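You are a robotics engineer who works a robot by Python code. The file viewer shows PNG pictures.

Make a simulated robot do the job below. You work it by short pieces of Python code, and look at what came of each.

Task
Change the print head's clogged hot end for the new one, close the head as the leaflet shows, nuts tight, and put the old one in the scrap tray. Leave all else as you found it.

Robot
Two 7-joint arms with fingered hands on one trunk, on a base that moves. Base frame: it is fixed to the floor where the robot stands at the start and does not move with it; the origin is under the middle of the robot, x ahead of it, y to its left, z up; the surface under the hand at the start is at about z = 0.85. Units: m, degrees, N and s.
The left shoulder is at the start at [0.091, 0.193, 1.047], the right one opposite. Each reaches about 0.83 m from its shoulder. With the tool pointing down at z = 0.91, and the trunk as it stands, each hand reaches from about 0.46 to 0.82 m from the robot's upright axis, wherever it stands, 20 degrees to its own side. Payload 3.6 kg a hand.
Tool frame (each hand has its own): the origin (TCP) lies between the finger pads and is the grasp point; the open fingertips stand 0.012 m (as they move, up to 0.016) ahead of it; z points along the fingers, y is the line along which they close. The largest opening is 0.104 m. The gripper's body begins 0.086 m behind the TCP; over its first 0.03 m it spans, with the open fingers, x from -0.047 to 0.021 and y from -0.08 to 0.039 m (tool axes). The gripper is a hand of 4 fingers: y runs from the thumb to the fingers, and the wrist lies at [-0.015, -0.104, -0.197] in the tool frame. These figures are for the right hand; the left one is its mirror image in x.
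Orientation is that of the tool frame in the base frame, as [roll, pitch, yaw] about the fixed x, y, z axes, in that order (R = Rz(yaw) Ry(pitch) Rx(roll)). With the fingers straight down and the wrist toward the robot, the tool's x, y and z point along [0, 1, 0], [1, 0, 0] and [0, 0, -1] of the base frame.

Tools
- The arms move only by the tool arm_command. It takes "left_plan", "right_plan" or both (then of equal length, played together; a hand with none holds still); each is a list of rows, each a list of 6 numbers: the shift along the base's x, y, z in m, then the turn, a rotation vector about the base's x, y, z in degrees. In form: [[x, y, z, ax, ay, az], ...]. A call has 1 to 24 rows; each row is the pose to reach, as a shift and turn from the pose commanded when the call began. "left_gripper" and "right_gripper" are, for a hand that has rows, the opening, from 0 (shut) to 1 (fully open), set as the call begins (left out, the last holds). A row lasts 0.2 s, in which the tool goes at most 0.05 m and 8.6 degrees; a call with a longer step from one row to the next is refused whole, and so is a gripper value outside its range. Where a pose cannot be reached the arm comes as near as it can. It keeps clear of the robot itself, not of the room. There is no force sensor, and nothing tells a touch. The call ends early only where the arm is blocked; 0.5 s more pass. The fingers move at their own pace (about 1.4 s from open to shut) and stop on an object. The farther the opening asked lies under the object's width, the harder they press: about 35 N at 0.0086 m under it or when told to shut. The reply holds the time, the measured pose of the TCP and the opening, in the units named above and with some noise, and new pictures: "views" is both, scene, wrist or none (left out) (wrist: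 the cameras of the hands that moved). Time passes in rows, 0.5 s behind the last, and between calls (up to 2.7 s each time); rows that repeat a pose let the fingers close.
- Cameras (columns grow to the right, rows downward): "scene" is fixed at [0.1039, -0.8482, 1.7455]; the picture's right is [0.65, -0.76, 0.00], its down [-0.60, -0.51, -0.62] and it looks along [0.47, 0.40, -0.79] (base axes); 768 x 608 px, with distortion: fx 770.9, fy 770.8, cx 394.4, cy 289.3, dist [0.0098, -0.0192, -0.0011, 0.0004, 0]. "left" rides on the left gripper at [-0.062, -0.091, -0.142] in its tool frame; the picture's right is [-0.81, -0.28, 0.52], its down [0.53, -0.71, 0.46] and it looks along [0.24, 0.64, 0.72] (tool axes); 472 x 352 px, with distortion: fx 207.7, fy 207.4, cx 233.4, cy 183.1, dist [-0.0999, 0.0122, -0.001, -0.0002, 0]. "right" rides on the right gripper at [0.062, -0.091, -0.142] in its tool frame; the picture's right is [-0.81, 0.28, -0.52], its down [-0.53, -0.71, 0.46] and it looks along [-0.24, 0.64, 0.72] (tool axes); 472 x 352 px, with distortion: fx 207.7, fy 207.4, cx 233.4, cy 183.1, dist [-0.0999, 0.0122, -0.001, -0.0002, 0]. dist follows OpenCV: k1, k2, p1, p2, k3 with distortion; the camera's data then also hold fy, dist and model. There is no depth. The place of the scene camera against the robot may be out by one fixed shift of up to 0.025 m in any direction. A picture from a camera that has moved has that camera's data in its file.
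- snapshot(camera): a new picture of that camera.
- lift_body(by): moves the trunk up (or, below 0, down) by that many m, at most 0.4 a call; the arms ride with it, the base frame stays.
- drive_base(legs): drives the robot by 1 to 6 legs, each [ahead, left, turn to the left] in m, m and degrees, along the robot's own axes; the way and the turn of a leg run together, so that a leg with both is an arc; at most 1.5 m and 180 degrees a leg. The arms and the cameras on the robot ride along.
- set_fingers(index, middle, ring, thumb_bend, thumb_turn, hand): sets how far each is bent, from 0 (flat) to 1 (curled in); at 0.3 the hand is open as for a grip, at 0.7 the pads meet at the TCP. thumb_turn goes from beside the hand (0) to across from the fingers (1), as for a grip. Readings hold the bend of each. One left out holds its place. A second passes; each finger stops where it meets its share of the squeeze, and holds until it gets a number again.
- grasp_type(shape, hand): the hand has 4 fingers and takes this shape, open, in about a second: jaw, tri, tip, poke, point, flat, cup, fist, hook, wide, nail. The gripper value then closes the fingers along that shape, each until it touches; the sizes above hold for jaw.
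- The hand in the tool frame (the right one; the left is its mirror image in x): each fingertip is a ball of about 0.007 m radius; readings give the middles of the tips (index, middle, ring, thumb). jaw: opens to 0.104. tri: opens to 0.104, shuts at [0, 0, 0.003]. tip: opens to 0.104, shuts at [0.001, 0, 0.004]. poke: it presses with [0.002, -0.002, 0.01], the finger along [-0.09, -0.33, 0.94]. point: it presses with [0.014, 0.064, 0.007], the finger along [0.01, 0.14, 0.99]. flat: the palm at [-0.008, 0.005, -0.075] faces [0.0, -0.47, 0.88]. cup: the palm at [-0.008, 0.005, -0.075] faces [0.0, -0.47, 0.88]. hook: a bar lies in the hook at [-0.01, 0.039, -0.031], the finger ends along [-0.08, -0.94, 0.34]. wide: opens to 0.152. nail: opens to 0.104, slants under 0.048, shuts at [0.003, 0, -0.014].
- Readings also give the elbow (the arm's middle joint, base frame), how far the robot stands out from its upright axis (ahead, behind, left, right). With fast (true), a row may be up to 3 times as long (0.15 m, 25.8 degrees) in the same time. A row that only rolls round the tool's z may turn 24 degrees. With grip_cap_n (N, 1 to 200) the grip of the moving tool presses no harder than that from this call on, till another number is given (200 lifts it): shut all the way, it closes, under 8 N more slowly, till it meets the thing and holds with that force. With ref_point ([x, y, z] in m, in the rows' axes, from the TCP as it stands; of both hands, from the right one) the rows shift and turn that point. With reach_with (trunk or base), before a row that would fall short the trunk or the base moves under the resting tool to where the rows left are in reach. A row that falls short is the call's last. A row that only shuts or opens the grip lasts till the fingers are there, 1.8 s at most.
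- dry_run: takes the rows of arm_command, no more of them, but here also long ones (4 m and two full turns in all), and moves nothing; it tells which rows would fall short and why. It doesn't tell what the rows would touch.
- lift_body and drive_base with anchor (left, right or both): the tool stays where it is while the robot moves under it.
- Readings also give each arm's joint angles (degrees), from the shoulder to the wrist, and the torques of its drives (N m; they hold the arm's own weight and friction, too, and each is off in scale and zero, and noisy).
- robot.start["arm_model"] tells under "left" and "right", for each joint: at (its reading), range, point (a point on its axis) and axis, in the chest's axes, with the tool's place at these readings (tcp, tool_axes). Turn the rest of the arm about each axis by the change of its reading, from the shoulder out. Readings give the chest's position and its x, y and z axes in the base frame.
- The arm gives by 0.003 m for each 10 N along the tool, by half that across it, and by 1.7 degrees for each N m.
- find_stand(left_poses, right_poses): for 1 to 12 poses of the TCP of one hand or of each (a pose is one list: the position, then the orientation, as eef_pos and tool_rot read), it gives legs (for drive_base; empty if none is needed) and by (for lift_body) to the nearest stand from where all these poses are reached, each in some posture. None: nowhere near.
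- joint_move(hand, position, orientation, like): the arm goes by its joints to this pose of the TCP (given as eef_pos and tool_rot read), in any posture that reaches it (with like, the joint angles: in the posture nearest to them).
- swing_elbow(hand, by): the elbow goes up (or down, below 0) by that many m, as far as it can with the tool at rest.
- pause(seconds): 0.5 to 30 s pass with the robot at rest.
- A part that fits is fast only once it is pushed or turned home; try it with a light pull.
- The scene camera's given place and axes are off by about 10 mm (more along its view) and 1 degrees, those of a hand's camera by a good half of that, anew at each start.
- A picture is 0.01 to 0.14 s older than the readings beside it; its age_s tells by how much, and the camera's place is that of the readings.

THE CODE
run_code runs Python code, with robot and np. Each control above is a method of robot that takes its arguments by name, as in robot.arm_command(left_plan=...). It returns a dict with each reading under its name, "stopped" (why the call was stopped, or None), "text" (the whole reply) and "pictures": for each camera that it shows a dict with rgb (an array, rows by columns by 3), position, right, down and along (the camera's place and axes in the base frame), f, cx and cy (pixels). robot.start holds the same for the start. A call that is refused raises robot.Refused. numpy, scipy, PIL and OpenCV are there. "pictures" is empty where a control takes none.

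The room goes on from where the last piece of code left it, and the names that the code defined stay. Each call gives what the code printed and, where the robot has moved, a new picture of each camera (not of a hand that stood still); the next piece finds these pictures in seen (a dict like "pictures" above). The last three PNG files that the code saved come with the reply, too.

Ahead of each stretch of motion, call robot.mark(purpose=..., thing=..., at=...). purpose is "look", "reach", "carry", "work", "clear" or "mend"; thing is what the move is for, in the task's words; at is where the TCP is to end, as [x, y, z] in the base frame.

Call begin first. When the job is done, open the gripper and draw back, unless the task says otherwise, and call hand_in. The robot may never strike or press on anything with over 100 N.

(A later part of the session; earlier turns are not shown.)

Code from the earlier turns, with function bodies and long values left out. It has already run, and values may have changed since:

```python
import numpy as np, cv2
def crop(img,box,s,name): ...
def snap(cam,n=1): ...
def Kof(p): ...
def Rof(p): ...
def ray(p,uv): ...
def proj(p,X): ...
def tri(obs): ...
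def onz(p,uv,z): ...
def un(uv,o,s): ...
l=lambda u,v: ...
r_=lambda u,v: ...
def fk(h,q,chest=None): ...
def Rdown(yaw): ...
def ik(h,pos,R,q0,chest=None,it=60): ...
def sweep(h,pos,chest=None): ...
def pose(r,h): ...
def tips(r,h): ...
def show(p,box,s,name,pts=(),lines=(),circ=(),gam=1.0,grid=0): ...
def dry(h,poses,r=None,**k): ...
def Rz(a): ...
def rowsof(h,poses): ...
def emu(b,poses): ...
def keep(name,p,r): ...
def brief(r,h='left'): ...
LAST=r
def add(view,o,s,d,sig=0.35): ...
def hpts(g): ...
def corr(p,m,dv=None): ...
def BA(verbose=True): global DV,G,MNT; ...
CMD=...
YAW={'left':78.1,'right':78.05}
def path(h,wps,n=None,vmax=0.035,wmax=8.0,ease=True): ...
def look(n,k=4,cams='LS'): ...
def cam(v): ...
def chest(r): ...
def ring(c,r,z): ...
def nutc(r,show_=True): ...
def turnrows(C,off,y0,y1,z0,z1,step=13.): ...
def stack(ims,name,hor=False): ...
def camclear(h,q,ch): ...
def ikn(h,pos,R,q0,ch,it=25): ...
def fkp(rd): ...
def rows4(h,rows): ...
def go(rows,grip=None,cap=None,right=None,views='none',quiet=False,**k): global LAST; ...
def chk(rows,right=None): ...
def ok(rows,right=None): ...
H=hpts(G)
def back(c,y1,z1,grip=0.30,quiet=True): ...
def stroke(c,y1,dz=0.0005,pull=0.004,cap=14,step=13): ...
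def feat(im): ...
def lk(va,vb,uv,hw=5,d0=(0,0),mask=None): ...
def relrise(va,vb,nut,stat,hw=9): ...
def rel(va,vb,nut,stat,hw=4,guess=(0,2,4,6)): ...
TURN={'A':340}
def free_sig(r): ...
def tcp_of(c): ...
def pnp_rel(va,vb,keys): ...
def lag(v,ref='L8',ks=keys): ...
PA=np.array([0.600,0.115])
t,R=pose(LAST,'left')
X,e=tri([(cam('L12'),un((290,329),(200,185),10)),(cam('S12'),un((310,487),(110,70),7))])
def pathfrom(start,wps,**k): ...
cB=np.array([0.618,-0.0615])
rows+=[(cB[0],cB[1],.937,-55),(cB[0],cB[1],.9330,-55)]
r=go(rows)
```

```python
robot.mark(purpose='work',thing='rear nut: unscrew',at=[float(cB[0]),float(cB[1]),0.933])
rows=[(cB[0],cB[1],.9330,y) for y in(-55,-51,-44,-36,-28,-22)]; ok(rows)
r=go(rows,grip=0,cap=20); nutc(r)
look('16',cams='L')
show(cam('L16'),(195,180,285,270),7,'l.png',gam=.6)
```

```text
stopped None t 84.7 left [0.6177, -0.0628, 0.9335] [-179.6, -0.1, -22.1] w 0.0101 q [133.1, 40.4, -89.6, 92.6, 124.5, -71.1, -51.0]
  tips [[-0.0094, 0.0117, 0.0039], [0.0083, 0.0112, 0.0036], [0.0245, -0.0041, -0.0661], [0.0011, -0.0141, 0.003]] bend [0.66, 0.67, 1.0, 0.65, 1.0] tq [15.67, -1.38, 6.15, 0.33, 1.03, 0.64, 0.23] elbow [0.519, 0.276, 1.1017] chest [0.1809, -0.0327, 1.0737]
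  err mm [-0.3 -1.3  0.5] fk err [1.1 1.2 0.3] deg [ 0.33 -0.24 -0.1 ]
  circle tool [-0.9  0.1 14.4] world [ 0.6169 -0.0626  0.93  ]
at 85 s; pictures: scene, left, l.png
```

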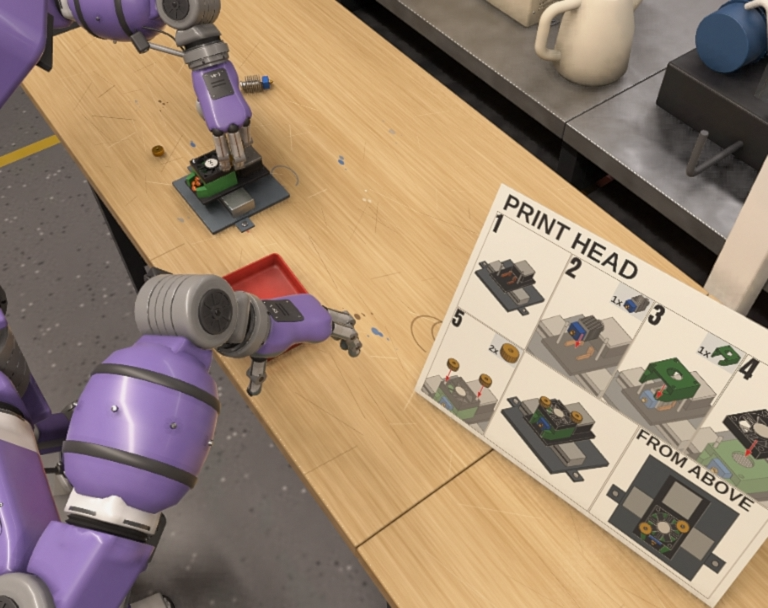

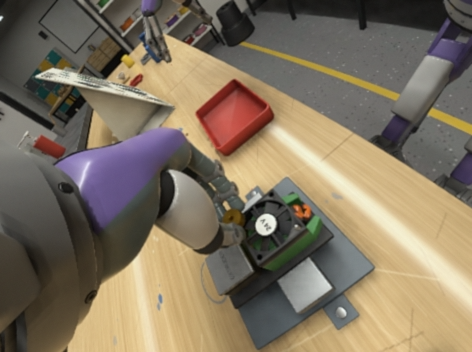

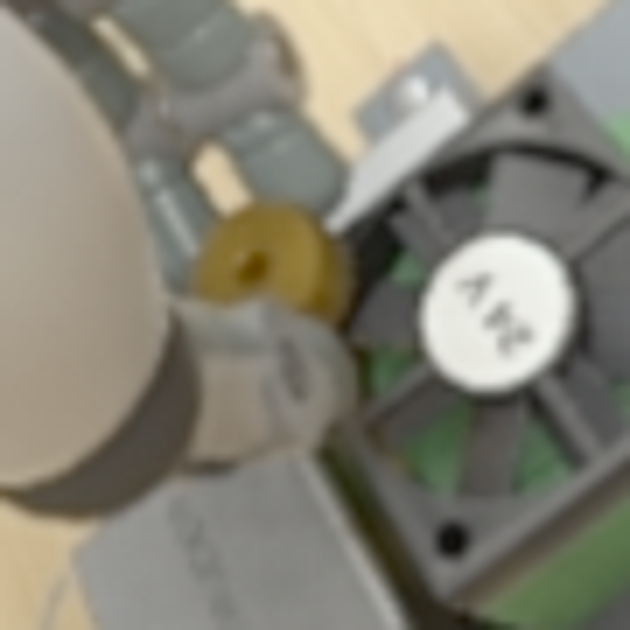

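```python
rows=turnrows(cB,(0,0),-22,130,.9330,.9335,step=12); ok(rows)
r=go(rows,cap=18); nutc(r); TURN['B']=185
look('B1',cams='LS')
back(cB,-55,.9335); look('Ba1',cams='L')
print('rise',rel('L15','LBa1','nutB',['scL','rFL','rRL','mFL'],7))
r=stroke(cB,130,dz=.0003,pull=0); TURN['B']+=185
look('B2',cams='LS')
stack([show(cam(v),(195,180,285,270),6,None,gam=.6) for v in('LB1','LB2')],'l.png',True)
stack([show(cam(v),(205,190,265,250),9,None,gam=.6) for v in('L15','LBa1')],'l2.png',True)
```

```text
stopped None t 88.0 left [0.6163, -0.0608, 0.9352] [179.9, 0.0, 129.8] w 0.0085 q [151.1, 18.9, -106.4, 107.9, 85.9, -102.8, 134.6]
  tips [[-0.0105, 0.0121, 0.0031], [0.0086, 0.0092, 0.004], [0.0245, -0.0041, -0.0661], [-0.0014, -0.0146, 0.0024]] bend [0.66, 0.68, 1.0, 0.66, 1.0] tq [15.07, 0.02, 5.57, -3.39, -1.16, 0.18, 0.33] elbow [0.5223, 0.1672, 1.1902] chest [0.1801, -0.0339, 1.0728]
  err mm [-1.7  0.7  1.7] fk err [-2.2  0.9  0.6] deg [ 0.06 -0.08 -0.2 ]
  circle tool [-2.6 -0.1 14.5] world [ 0.6179 -0.0628  0.932 ]
rise (0.15, 0.99)
stopped None t 95.6 left [0.6158, -0.0621, 0.9335] [-180.0, -0.3, 129.8] w 0.0124 q [151.7, 18.4, -107.4, 107.3, 86.6, -101.8, 134.5]
  tips [[-0.0085, 0.0119, 0.0041], [0.0082, 0.0122, 0.0029], [0.0249, -0.004, -0.0651], [-0.0007, -0.0138, 0.0029]] bend [0.66, 0.66, 1.0, 0.65, 1.0] tq [15.66, 1.39, 4.77, -2.65, -0.83, -0.4, 0.17] elbow [0.5187, 0.1657, 1.1927] chest [0.1801, -0.0348, 1.0738]
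  err mm [-2.2 -0.6 -0.3] fk err [-1.2 -1.4  0.2] deg [ 0.23  0.19 -0.2 ]
  circle tool [ 0.1  0.5 14.3] world [ 0.6161 -0.0617  0.9302]
at 96 s; pictures: scene, left, l.png, l2.png
```

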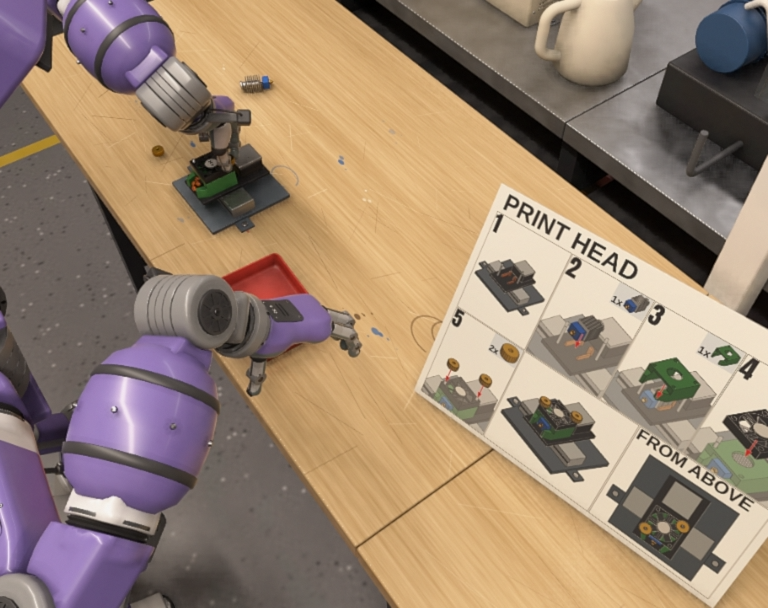

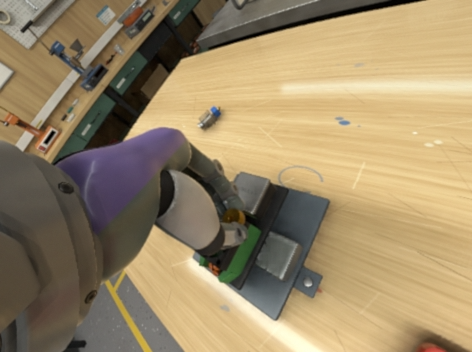

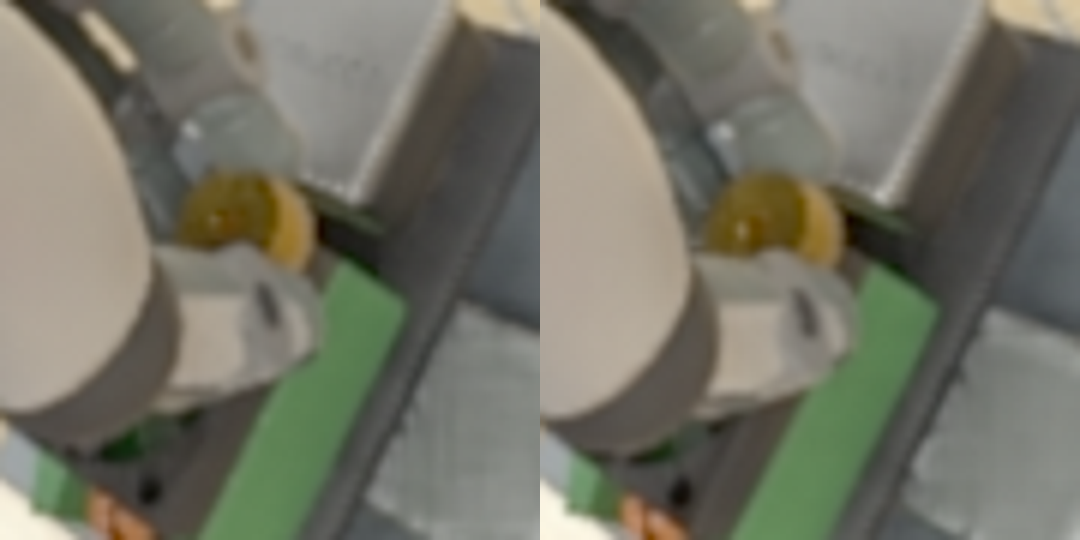

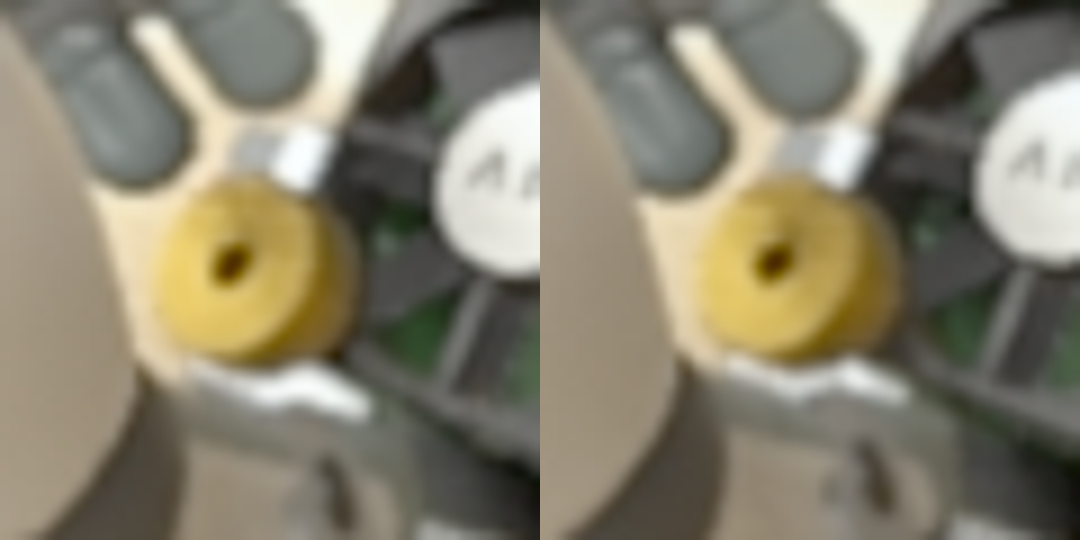

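```python
keysB=['mRR','mFR','pRR','pFR','tFR','tRR','scR','rFR','rRR','cFR','cRR']
zg=.9335; NB=1
for i in range(4):
    NB+=1; zg+=.00025
    back(cB,-55,zg); look('Ba%d'%NB,cams='L')
    print('rise',rel('L15','LBa%d'%NB,'nutB',['scL','rFL','rRL','mFL'],7),TURN)
    r=stroke(cB,130,dz=.0003,pull=.004 if i==3 else 0); TURN['B']+=185
    look('B%d'%(NB+1),cams='L'); print(lag('LB%d'%(NB+1),'LB2',keysB))
    if r['left_grip_width']<.005: break
stack([show(cam('LBa%d'%i),(210,198,255,243),7,None,gam=1) for i in range(1,NB+1)],'l2.png',True)
```

```text
rise (0.13, 0.99) {'A': 1375, 'B': 370}
stopped None t 103.3 left [0.6163, -0.0616, 0.9339] [179.6, 0.0, 129.8] w 0.0129 q [149.8, 19.0, -104.9, 107.6, 84.8, -104.4, 134.3]
  tips [[-0.0092, 0.0112, 0.003], [0.0099, 0.0114, 0.0031], [0.0254, -0.0044, -0.0653], [-0.0003, -0.0143, 0.0024]] bend [0.67, 0.67, 1.0, 0.64, 1.0] tq [15.47, 1.35, 5.11, -2.71, -0.77, -0.44, 0.1] elbow [0.5245, 0.1687, 1.1821] chest [0.1816, -0.0342, 1.0729]
  err mm [-1.7 -0.1 -0.1] fk err [ 0.2 -0.1  0.8] deg [ 0.26 -0.31 -0.2 ]
  circle tool [ 0.5  0.3 14.6] world [ 0.6162 -0.0611  0.9311]
(array([ 0.6169, -0.0616,  0.935 ]), np.float64(0.9730839075633435))
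rise (1.27, 0.99) {'A': 1375, 'B': 555}
stopped None t 110.7 left [0.6173, -0.0608, 0.9354] [-180.0, 0.0, 130.1] w 0.0098 q [150.2, 18.8, -106.4, 107.6, 85.3, -102.7, 134.9]
  tips [[-0.0083, 0.0114, 0.0051], [0.0081, 0.0106, 0.0041], [0.0246, -0.0043, -0.0658], [-0.0004, -0.0154, 0.003]] bend [0.66, 0.67, 1.0, 0.64, 1.0] tq [15.15, 0.82, 5.22, -1.92, -0.28, -0.21, 0.06] elbow [0.5215, 0.1654, 1.1907] chest [0.1807, -0.0335, 1.078]
  err mm [-0.7  0.7  1.1] fk err [0.2 0.2 1.3] deg [-0.   0.   0.1]
  circle tool [-0.7 -0.9 14.5] world [ 0.617  -0.0619  0.9313]
(array([ 0.617 , -0.0615,  0.9353]), np.float64(0.9876964690891388))
rise (1.07, 0.99) {'A': 1375, 'B': 740}
stopped None t 118.2 left [0.6177, -0.0608, 0.9359] [180.0, -0.1, 130.1] w 0.0097 q [151.2, 18.5, -107.2, 107.3, 86.2, -102.0, 134.7]
  tips [[-0.0106, 0.0101, 0.0055], [0.0083, 0.0119, 0.0038], [0.0245, -0.0039, -0.0663], [0.0, -0.0152, 0.0035]] bend [0.66, 0.67, 1.0, 0.64, 1.0] tq [14.54, 0.05, 5.29, -2.26, -0.16, -0.43, 0.1] elbow [0.5203, 0.1636, 1.1952] chest [0.1805, -0.0346, 1.0764]
  err mm [-0.3  0.7  1.4] fk err [-0.  -1.1  1.1] deg [0.08 0.06 0.1 ]
  circle tool [-0.1 -0.4 14.8] world [ 0.6175 -0.0611  0.9316]
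(array([ 0.6173, -0.0614,  0.936 ]), np.float64(1.482418471564606))
rise (1.89, 0.99) {'A': 1375, 'B': 925}
stopped None t 125.3 left [0.6167, -0.0619, 0.9372] [-179.8, -0.2, 129.9] w 0.0103 q [149.6, 19.1, -105.0, 107.3, 85.1, -104.0, 134.2]
  tips [[-0.0091, 0.0116, 0.004], [0.0092, 0.0105, 0.0044], [0.0255, -0.0045, -0.0664], [0.0009, -0.0143, 0.0033]] bend [0.67, 0.67, 1.0, 0.64, 1.0] tq [17.9, 0.52, 6.82, -3.31, -1.01, -1.0, 0.17] elbow [0.5227, 0.1653, 1.1879] chest [0.1798, -0.0342, 1.0755]
  err mm [-1.3 -0.4 -1.6] fk err [-1.1 -0.4 -2.3] deg [ 0.02  0.28 -0.1 ]
  circle tool [-0.6 -0.  14.4] world [ 0.6171 -0.0624  0.9333]
(array([ 0.6169, -0.0613,  0.9374]), np.float64(-1.4346652504553248))
at 125 s; pictures: scene, left, l2.png
```

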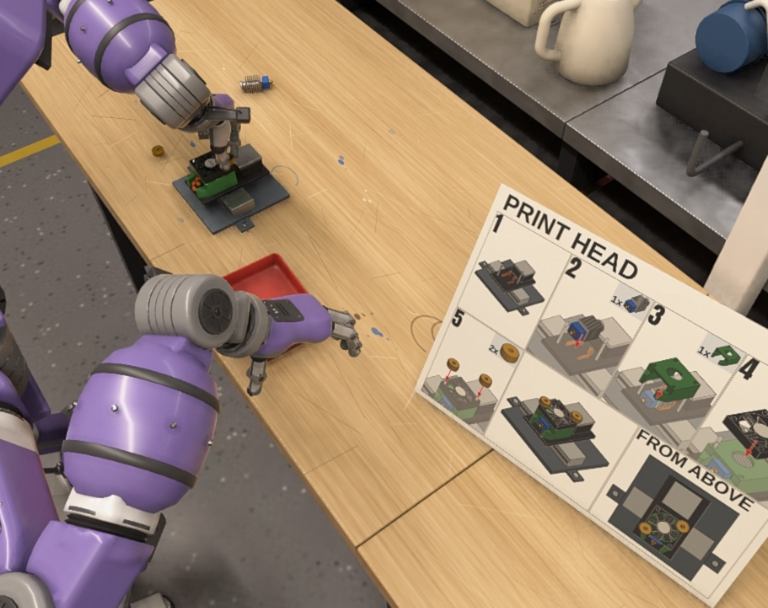

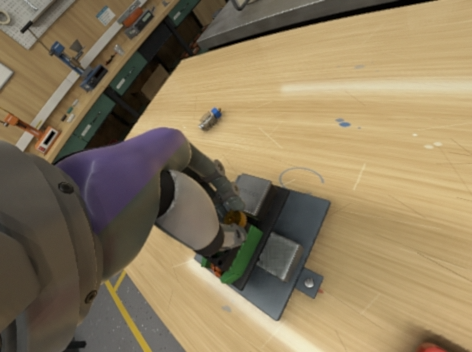

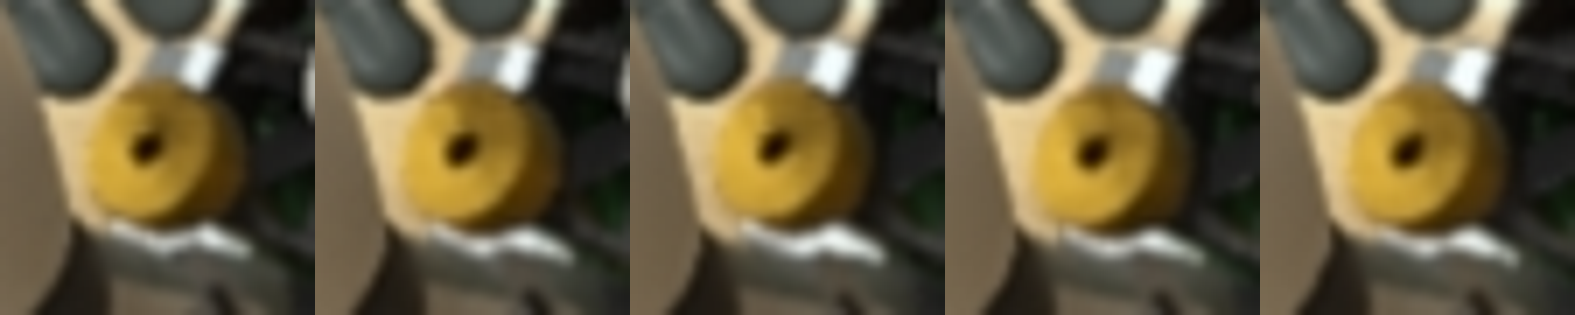

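```python
for i in range(3):
    NB+=1; zg+=.00025
    back(cB,-55,zg); look('Ba%d'%NB,cams='L')
    print('rise',rel('L15','LBa%d'%NB,'nutB',['scL','rFL','rRL','mFL'],7),TURN)
    r=stroke(cB,130,dz=.0003,pull=.004); TURN['B']+=185
    look('B%d'%(NB+1),cams='L'); t,lg=lag('LB%d'%(NB+1),'LB2',keysB); print(t,lg,TURN)
    if lg>-0.3 or r['left_joint torques'][0]<15.8 or r['left_grip_width']<.005: break
stack([show(cam('LB%d'%i),(200,185,280,265),7,None,gam=.6) for i in (NB,NB+1)],'l2.png',True)
```

```text
rise (2.31, 1.0) {'A': 1375, 'B': 1110}
stopped None t 132.7 left [0.6166, -0.062, 0.938] [-179.8, -0.2, 129.9] w 0.0092 q [150.4, 18.9, -105.4, 107.2, 85.9, -103.6, 134.1]
  tips [[-0.009, 0.0119, 0.0051], [0.0091, 0.0129, 0.0041], [0.0262, -0.004, -0.0645], [0.0003, -0.014, 0.0024]] bend [0.66, 0.66, 1.0, 0.66, 1.0] tq [18.32, 1.15, 6.74, -2.78, -0.96, -1.03, 0.1] elbow [0.5244, 0.1643, 1.1866] chest [0.1796, -0.0342, 1.0741]
  err mm [-1.4 -0.5 -1. ] fk err [-2.5 -0.9 -2.2] deg [ 0.02  0.28 -0.1 ]
  circle tool [ 0.7  0.8 14.8] world [ 0.6167 -0.061   0.9341]
[ 0.6166 -0.0624  0.9375] -1.5138368493624599 {'A': 1375, 'B': 1295}
rise (2.02, 0.99) {'A': 1375, 'B': 1295}
stopped None t 140.4 left [0.6169, -0.061, 0.9407] [180.0, -0.1, 130.1] w 0.0095 q [151.7, 18.6, -106.8, 107.1, 86.7, -102.5, 134.2]
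  tips [[-0.0088, 0.0112, 0.0028], [0.0092, 0.0103, 0.0042], [0.0253, -0.0043, -0.0649], [-0.0017, -0.0144, 0.0031]] bend [0.66, 0.67, 1.0, 0.65, 1.0] tq [15.43, 1.04, 5.05, -2.45, -0.34, -0.29, 0.08] elbow [0.5191, 0.1655, 1.1953] chest [0.1796, -0.0347, 1.0756]
  err mm [-1.1  0.5  1.4] fk err [-1.2 -0.5  0.9] deg [0.08 0.06 0.1 ]
  circle tool [-0.3 -0.2 14.2] world [ 0.6169 -0.0614  0.9373]
[ 0.617  -0.0612  0.9407] 1.3719322899495845 {'A': 1375, 'B': 1480}
at 140 s; pictures: scene, left, l2.png
```

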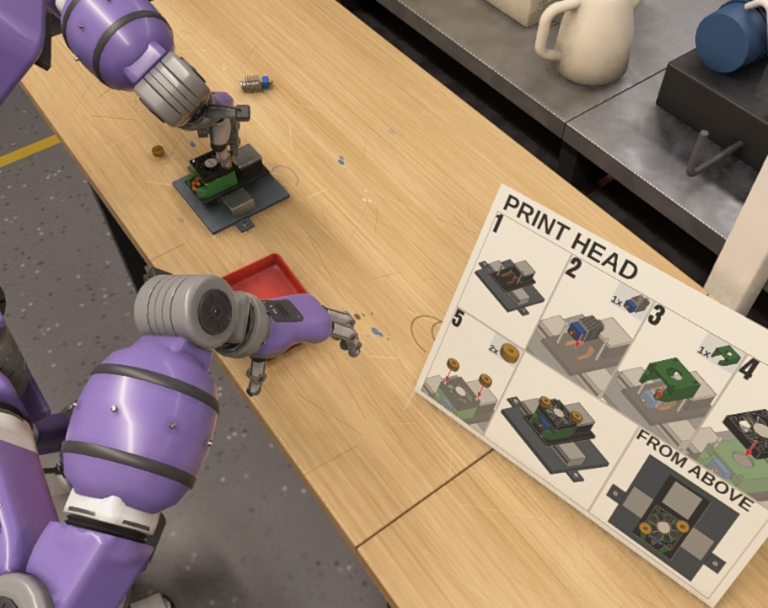

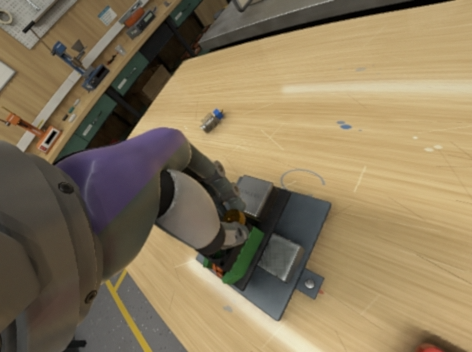

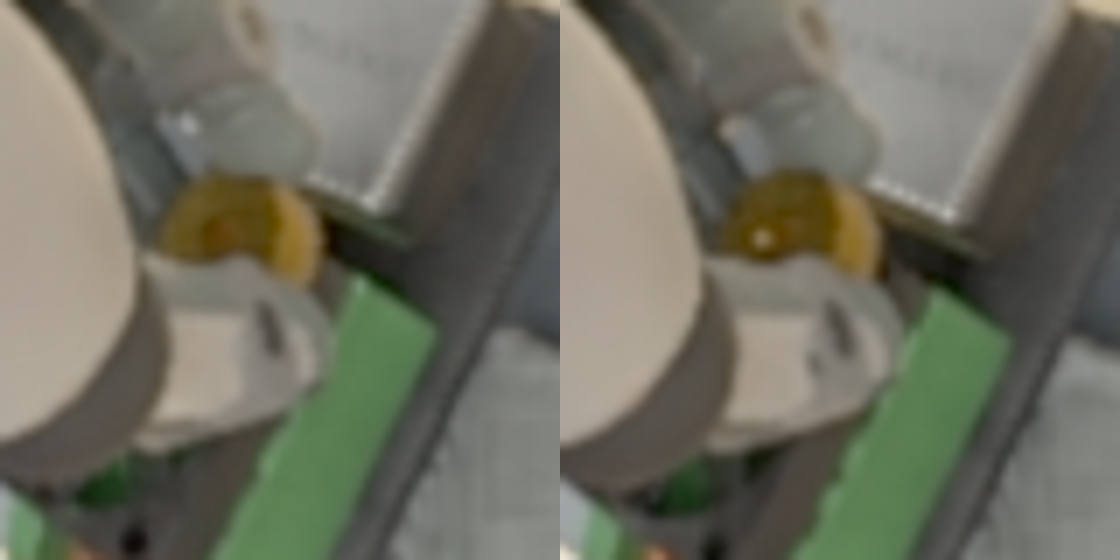

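```python
PB=np.array([0.662,0.105])
robot.mark(purpose='carry',thing='rear nut to the table',at=[float(PB[0]),float(PB[1]),0.862])
rows=[(cB[0],cB[1],.946,130),(cB[0],cB[1],.957,127)]
rows+=pathfrom(rows[-1],[(0.635,0.0,.968,108),(PB[0]-.002,PB[1]-.01,.93,80),(PB[0],PB[1],.884,71)],ease=False)
rows+=[(PB[0],PB[1],.870,70),(PB[0],PB[1],.864,70),(PB[0],PB[1],.8615,70)]
ok(rows); r=go(rows,cap=10); nutc(r)
look('17')
show(cam('L17'),(200,185,280,265),8,'l.png',gam=.6)
show(cam('S17'),(130,100,280,210),7,'s.png',gam=.7)
```

```text
stopped None t 143.2 left [0.6621, 0.1051, 0.8624] [179.8, 0.0, 70.0] w 0.01 q [137.7, 70.6, -105.6, 124.4, 62.2, -60.2, 54.4]
  tips [[-0.0087, 0.0117, 0.0045], [0.0089, 0.0119, 0.0036], [0.0253, -0.0043, -0.0649], [-0.0006, -0.0148, 0.0024]] bend [0.66, 0.67, 1.0, 0.65, 1.0] tq [11.28, -2.05, 5.96, -0.05, -0.33, 0.44, 0.14] elbow [0.421, 0.4029, 1.0857] chest [0.18, -0.0343, 1.0732]
  err mm [0.1 0.1 0.9] fk err [-0.5 -0.3  0.1] deg [-0.07 -0.19 -0.  ]
  circle tool [ 0.2 -0.1 14.8] world [0.6621 0.1053 0.8589]
at 143 s; pictures: scene, left, l.png, s.png
```

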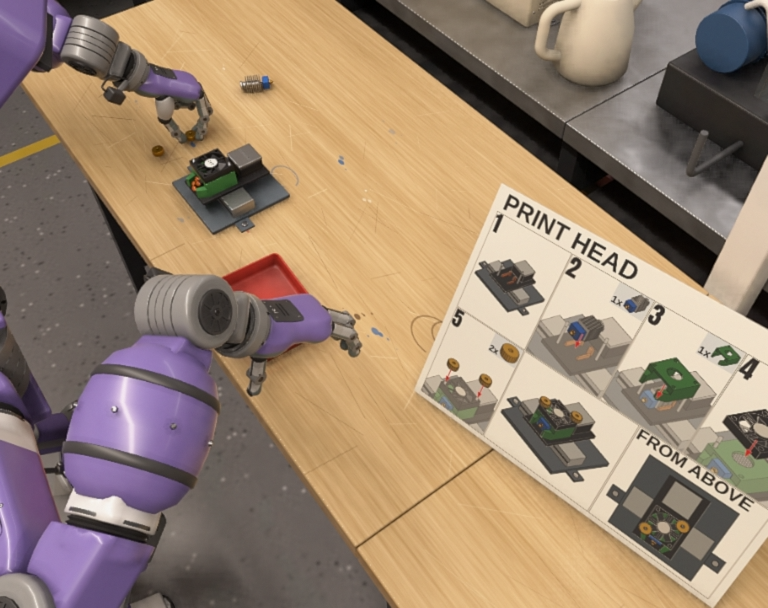

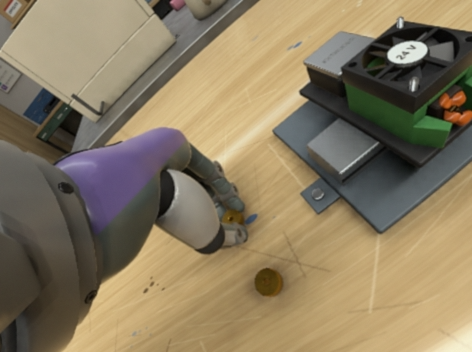

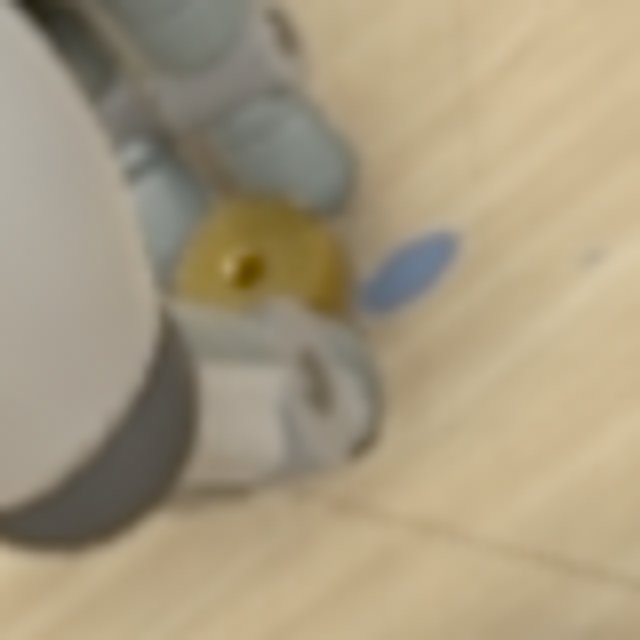

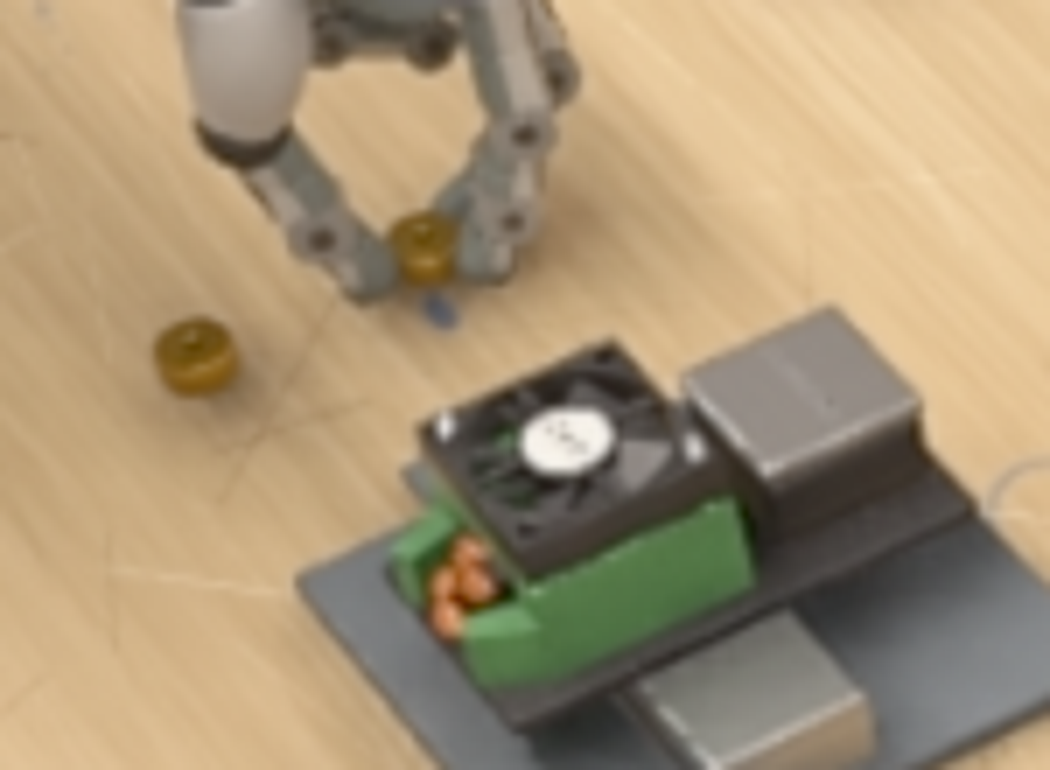

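```python
PSI=np.degrees(G['psi']); HC=np.array([G['x'],G['y']]); cF=HC+[.0005,.0003]; print(PSI,HC)
robot.mark(purpose='reach',thing='fan of the print head',at=[float(HC[0]),float(HC[1]),0.922])
rows=[(PB[0],PB[1],.8615,70),(PB[0],PB[1],.862,70),(PB[0],PB[1],.866,70),(PB[0],PB[1],.882,68)]
rows+=pathfrom(rows[-1],[(PB[0]-.006,PB[1]-.018,.93,50),(.625,.02,.962,15),(cF[0]+.001,cF[1]+.004,.955,PSI+4),(cF[0],cF[1],.940,PSI)],ease=False)
rows+=[(cF[0],cF[1],.928,PSI),(cF[0],cF[1],.9218,PSI)]
ok(rows); r=go(rows,grip=.66)
look('18')
c=cam('L18')
def sq(c0_,h,z,psi=None):
    Rh=Rz(PSI if psi is None else psi); return np.array([np.r_[c0_[:2],z]+Rh@np.array([a*h,b*h,0]) for a,b in((1,1),(1,-1),(-1,-1),(-1,1),(1,1))])
show(c,(170,140,350,330),6,'l.png',gam=.6,pts=list(H.values()),lines=[sq(HC,.025,G['zf'])],circ=[(x,.007) for x in tips(LAST,'left')[[0,1,3]]])
show(cam('S18'),(140,100,280,210),7,'s.png',gam=.7,circ=[(x,.007) for x in tips(LAST,'left')[[0,1,3]]])
```

```text
-12.203846709019365 [ 0.6024 -0.0383]
stopped None t 148.2 left [0.6015, -0.0381, 0.9225] [-179.9, -0.1, -12.1] w 0.0701 q [133.8, 48.6, -92.2, 103.8, 119.7, -63.3, -39.9]
  tips [[-0.01, 0.0407, 0.0055], [0.0076, 0.0412, 0.0031], [0.025, -0.0066, -0.0564], [-0.0001, -0.0421, 0.0026]] bend [0.44, 0.44, 0.95, 0.44, 0.99] tq [14.69, -0.62, 6.17, -0.48, 0.41, 0.6, 0.13] elbow [0.5024, 0.3143, 1.0987] chest [0.1799, -0.0344, 1.0765]
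  err mm [-1.4 -0.1  0.7] fk err [-0.4 -0.7  0.8] deg [ 0.08 -0.12  0.1 ]
at 148 s; pictures: scene, left, l.png, s.png
```

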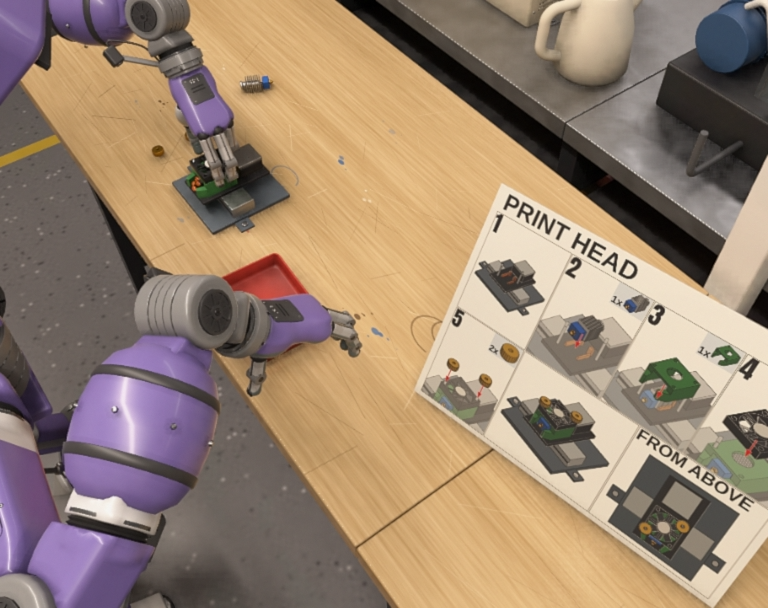

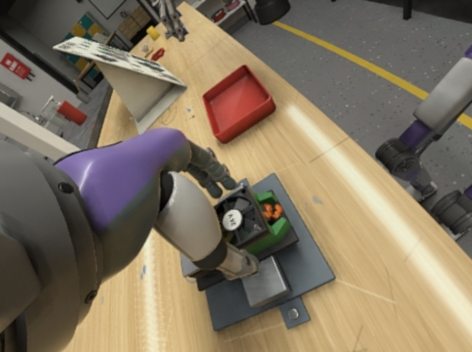

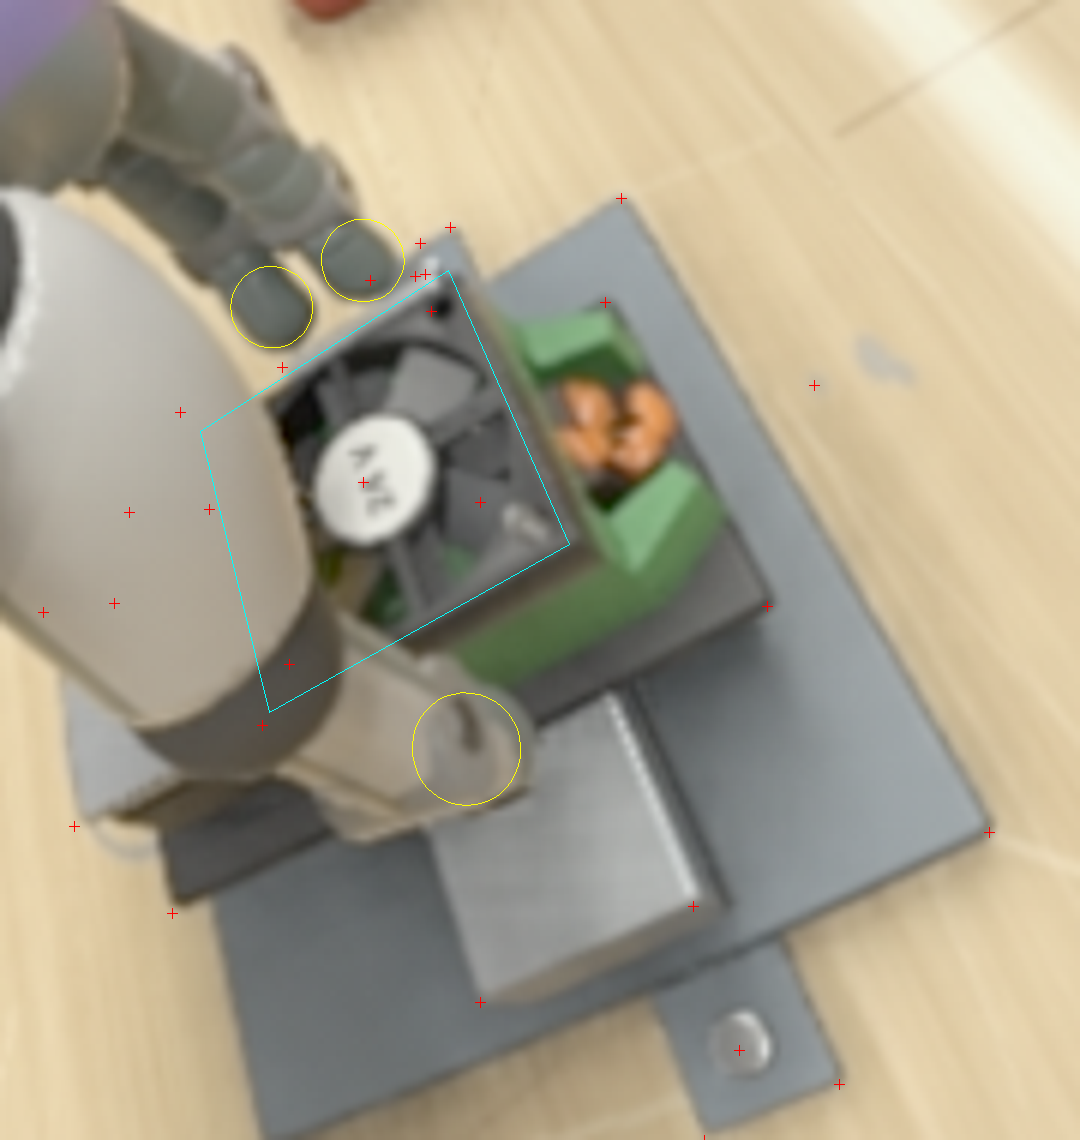

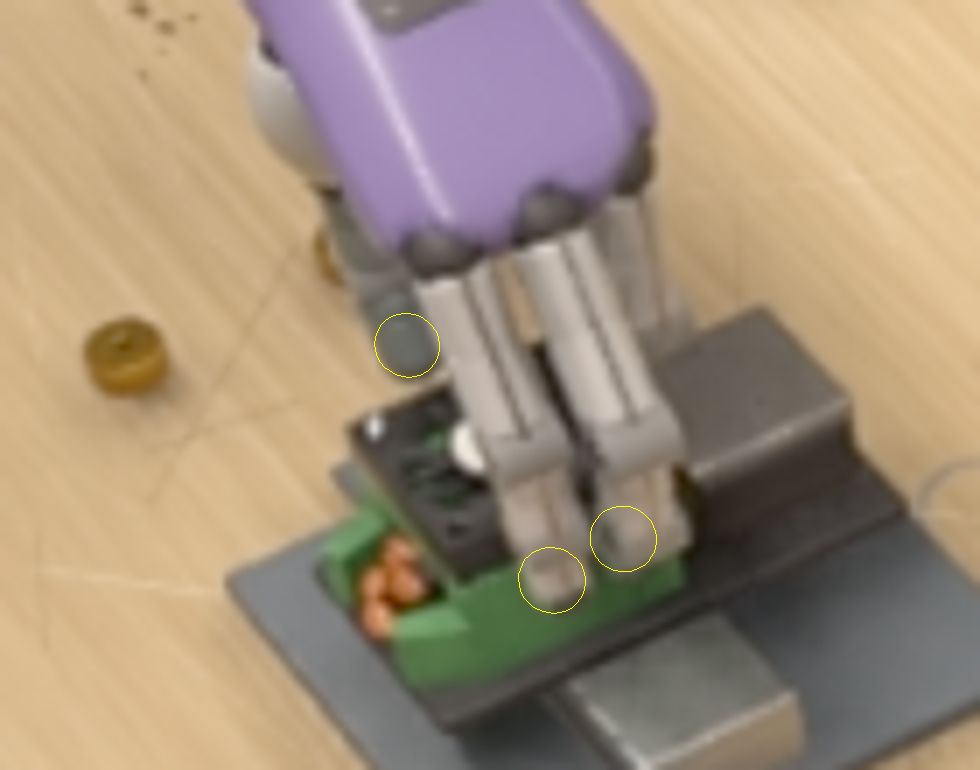

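```python
r=go([(cF[0],cF[1],.9206,PSI)]*5,grip=0,cap=9)
look('19',k=6)
robot.mark(purpose='carry',thing='fan to the table',at=[0.595,0.205,0.861])
if r['left_grip_width']>.043:
    r=go([(cF[0],cF[1],z,PSI) for z in(.924,.930,.938,.947)])
    look('20',k=6)
    stack([show(cam(v),(190,160,300,290),6,None,gam=.6) for v in('L19','L20')],'l.png',True)
    stack([show(cam(v),(160,110,260,210),7,None,gam=.7) for v in('S19','S20')],'s.png',True)
```

```text
stopped None t 149.7 left [0.6014, -0.0393, 0.9212] [-179.9, -0.2, -12.1] w 0.0492 q [133.7, 48.7, -92.2, 103.9, 119.6, -63.2, -39.8]
  tips [[-0.0088, 0.0306, 0.0036], [0.0079, 0.0308, 0.0045], [0.025, -0.0066, -0.0564], [0.0, -0.0337, 0.003]] bend [0.52, 0.52, 0.95, 0.51, 1.0] tq [14.73, -0.87, 6.26, -0.95, 0.37, 0.41, 0.09] elbow [0.5024, 0.3143, 1.0987] chest [0.1798, -0.0344, 1.0765]
  err mm [-1.5 -1.3  0.6] fk err [-0.6 -0.4  1.3] deg [ 0.06 -0.22  0.1 ]
stopped None t 151.2 left [0.6016, -0.0389, 0.9474] [-179.9, -0.2, -12.1] w 0.0441 q [135.7, 48.1, -90.1, 102.7, 121.2, -66.3, -38.6]
  tips [[-0.0088, 0.0293, 0.004], [0.0085, 0.0293, 0.0038], [0.0247, -0.0055, -0.0646], [-0.0004, -0.0317, 0.0033]] bend [0.54, 0.53, 1.0, 0.52, 1.0] tq [14.5, -1.58, 6.15, -1.0, 0.47, 0.57, 0.12] elbow [0.4993, 0.3115, 1.1074] chest [0.1799, -0.0343, 1.0765]
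  err mm [-1.3 -0.9  0.4] fk err [-0.4 -0.8  1.5] deg [ 0.06 -0.22  0.1 ]
at 151 s; pictures: scene, left, l.png, s.png
```

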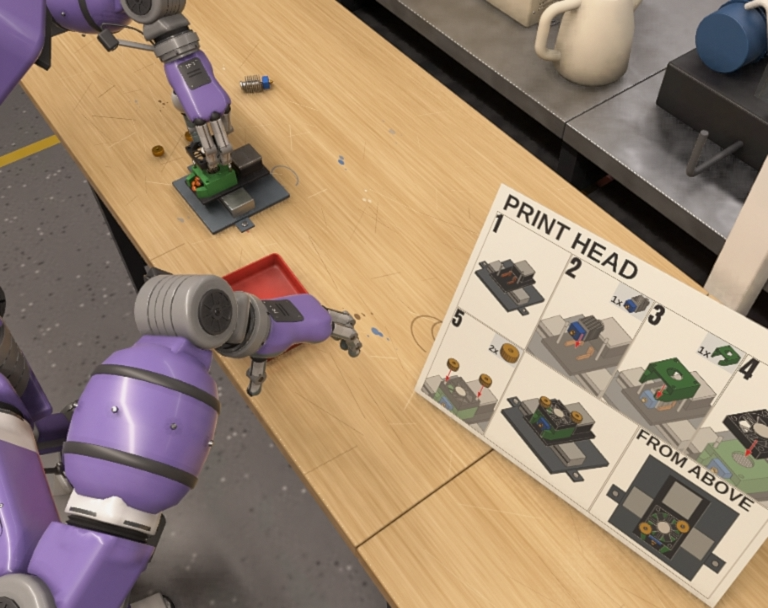

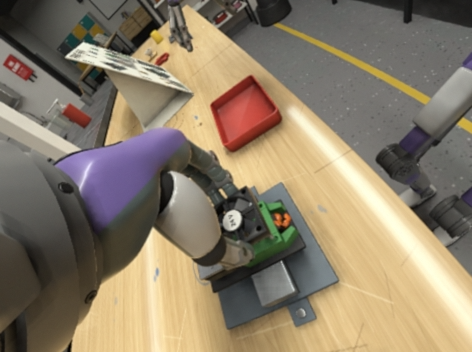

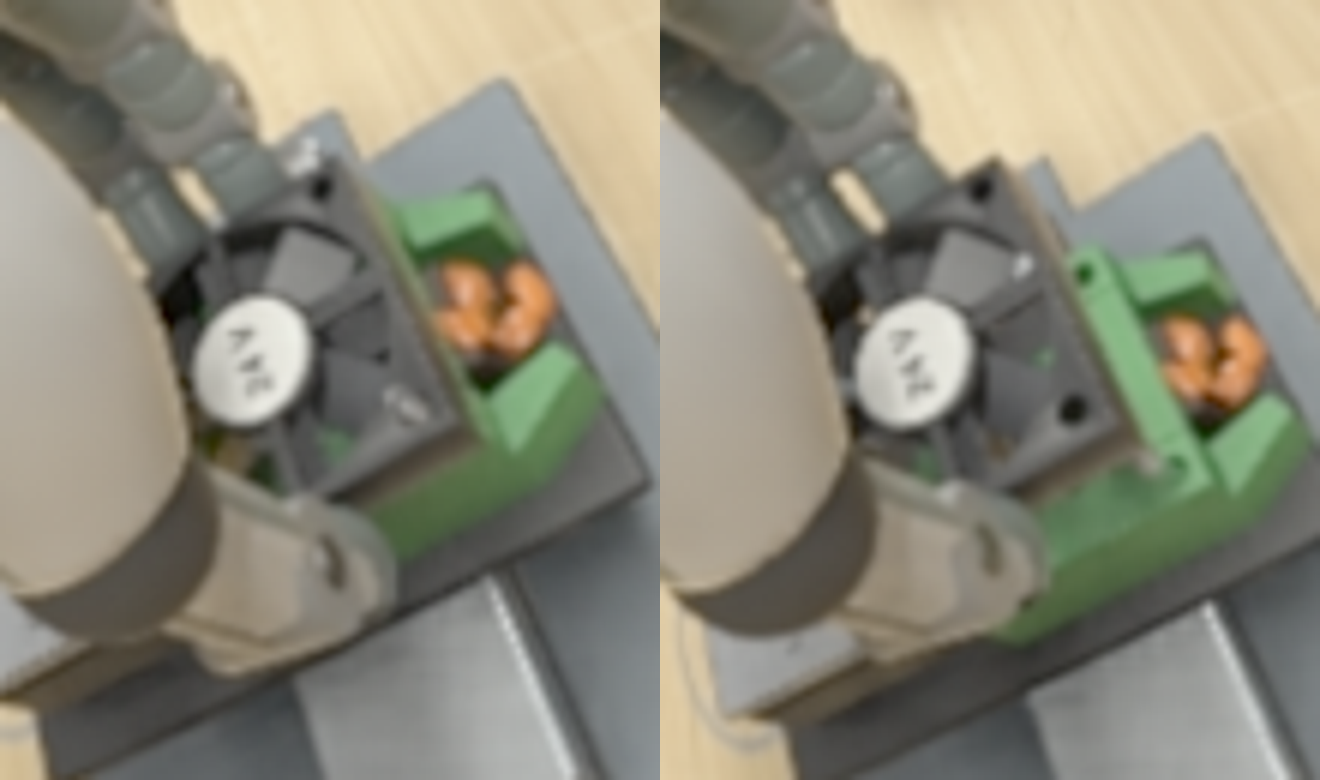

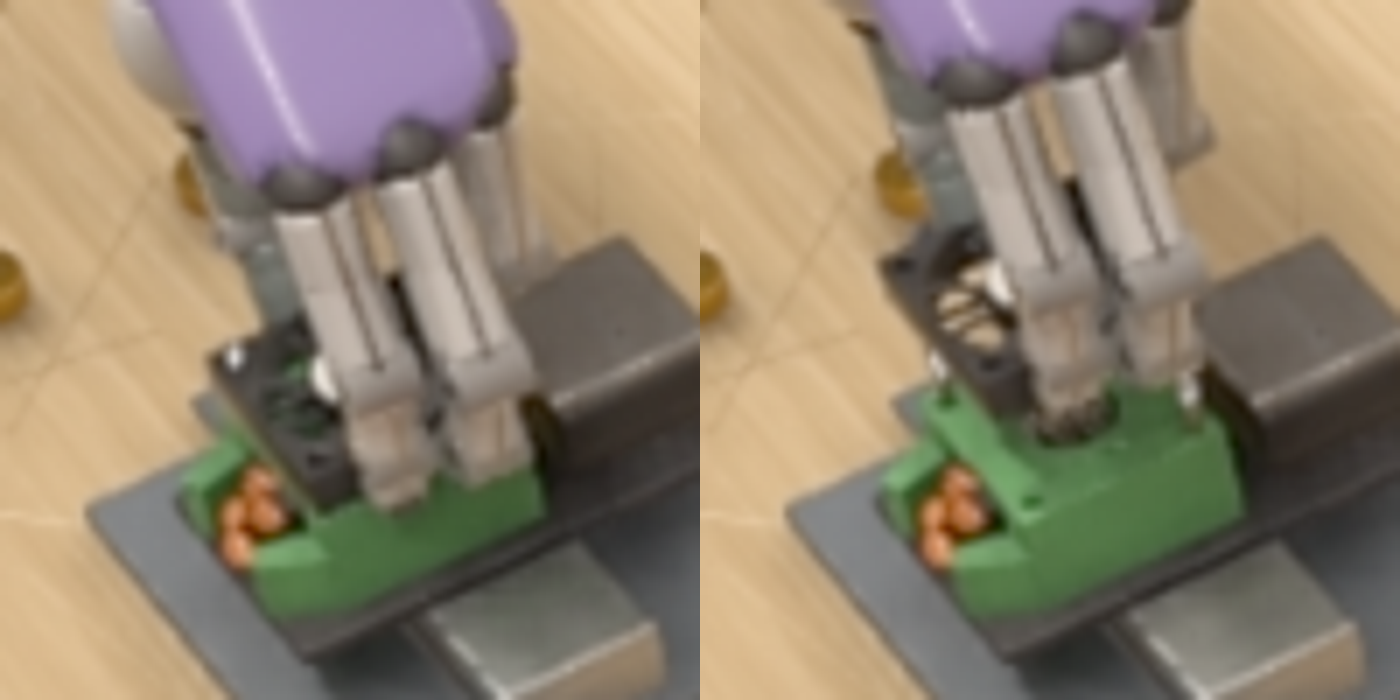

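```python
PF=np.array([0.605,0.190])
rows=path('left',[(cF[0],cF[1]+.012,.958,PSI),(.604,.10,.945,PSI),(PF[0],PF[1]-.006,.905,PSI),(PF[0],PF[1],.878,PSI)],vmax=.032)
rows+=[(PF[0],PF[1],.866,PSI),(PF[0],PF[1],.8603,PSI)]
ok(rows); r=go(rows)
look('21',k=6)
show(cam('L21'),(190,160,300,290),6,'l.png',gam=.6)
show(cam('S21'),(90,80,200,180),8,'s.png',gam=.7)
```

```text
stopped None t 153.9 left [0.6041, 0.1894, 0.8613] [-179.9, -0.2, -12.1] w 0.0441 q [119.9, 78.5, -86.6, 100.6, 124.1, -76.3, -72.7]
  tips [[-0.0077, 0.0276, 0.0041], [0.0083, 0.0274, 0.0039], [0.0256, -0.0052, -0.0645], [-0.0004, -0.0317, 0.0033]] bend [0.54, 0.54, 1.0, 0.52, 1.0] tq [8.94, 0.23, 5.31, -0.4, 0.23, 0.28, 0.04] elbow [0.3869, 0.4274, 1.0644] chest [0.1787, -0.0334, 1.0798]
  err mm [-0.9 -0.6  1. ] fk err [-0.9 -0.1  1.3] deg [ 0.06 -0.22  0.1 ]
at 154 s; pictures: scene, left, l.png, s.png
```

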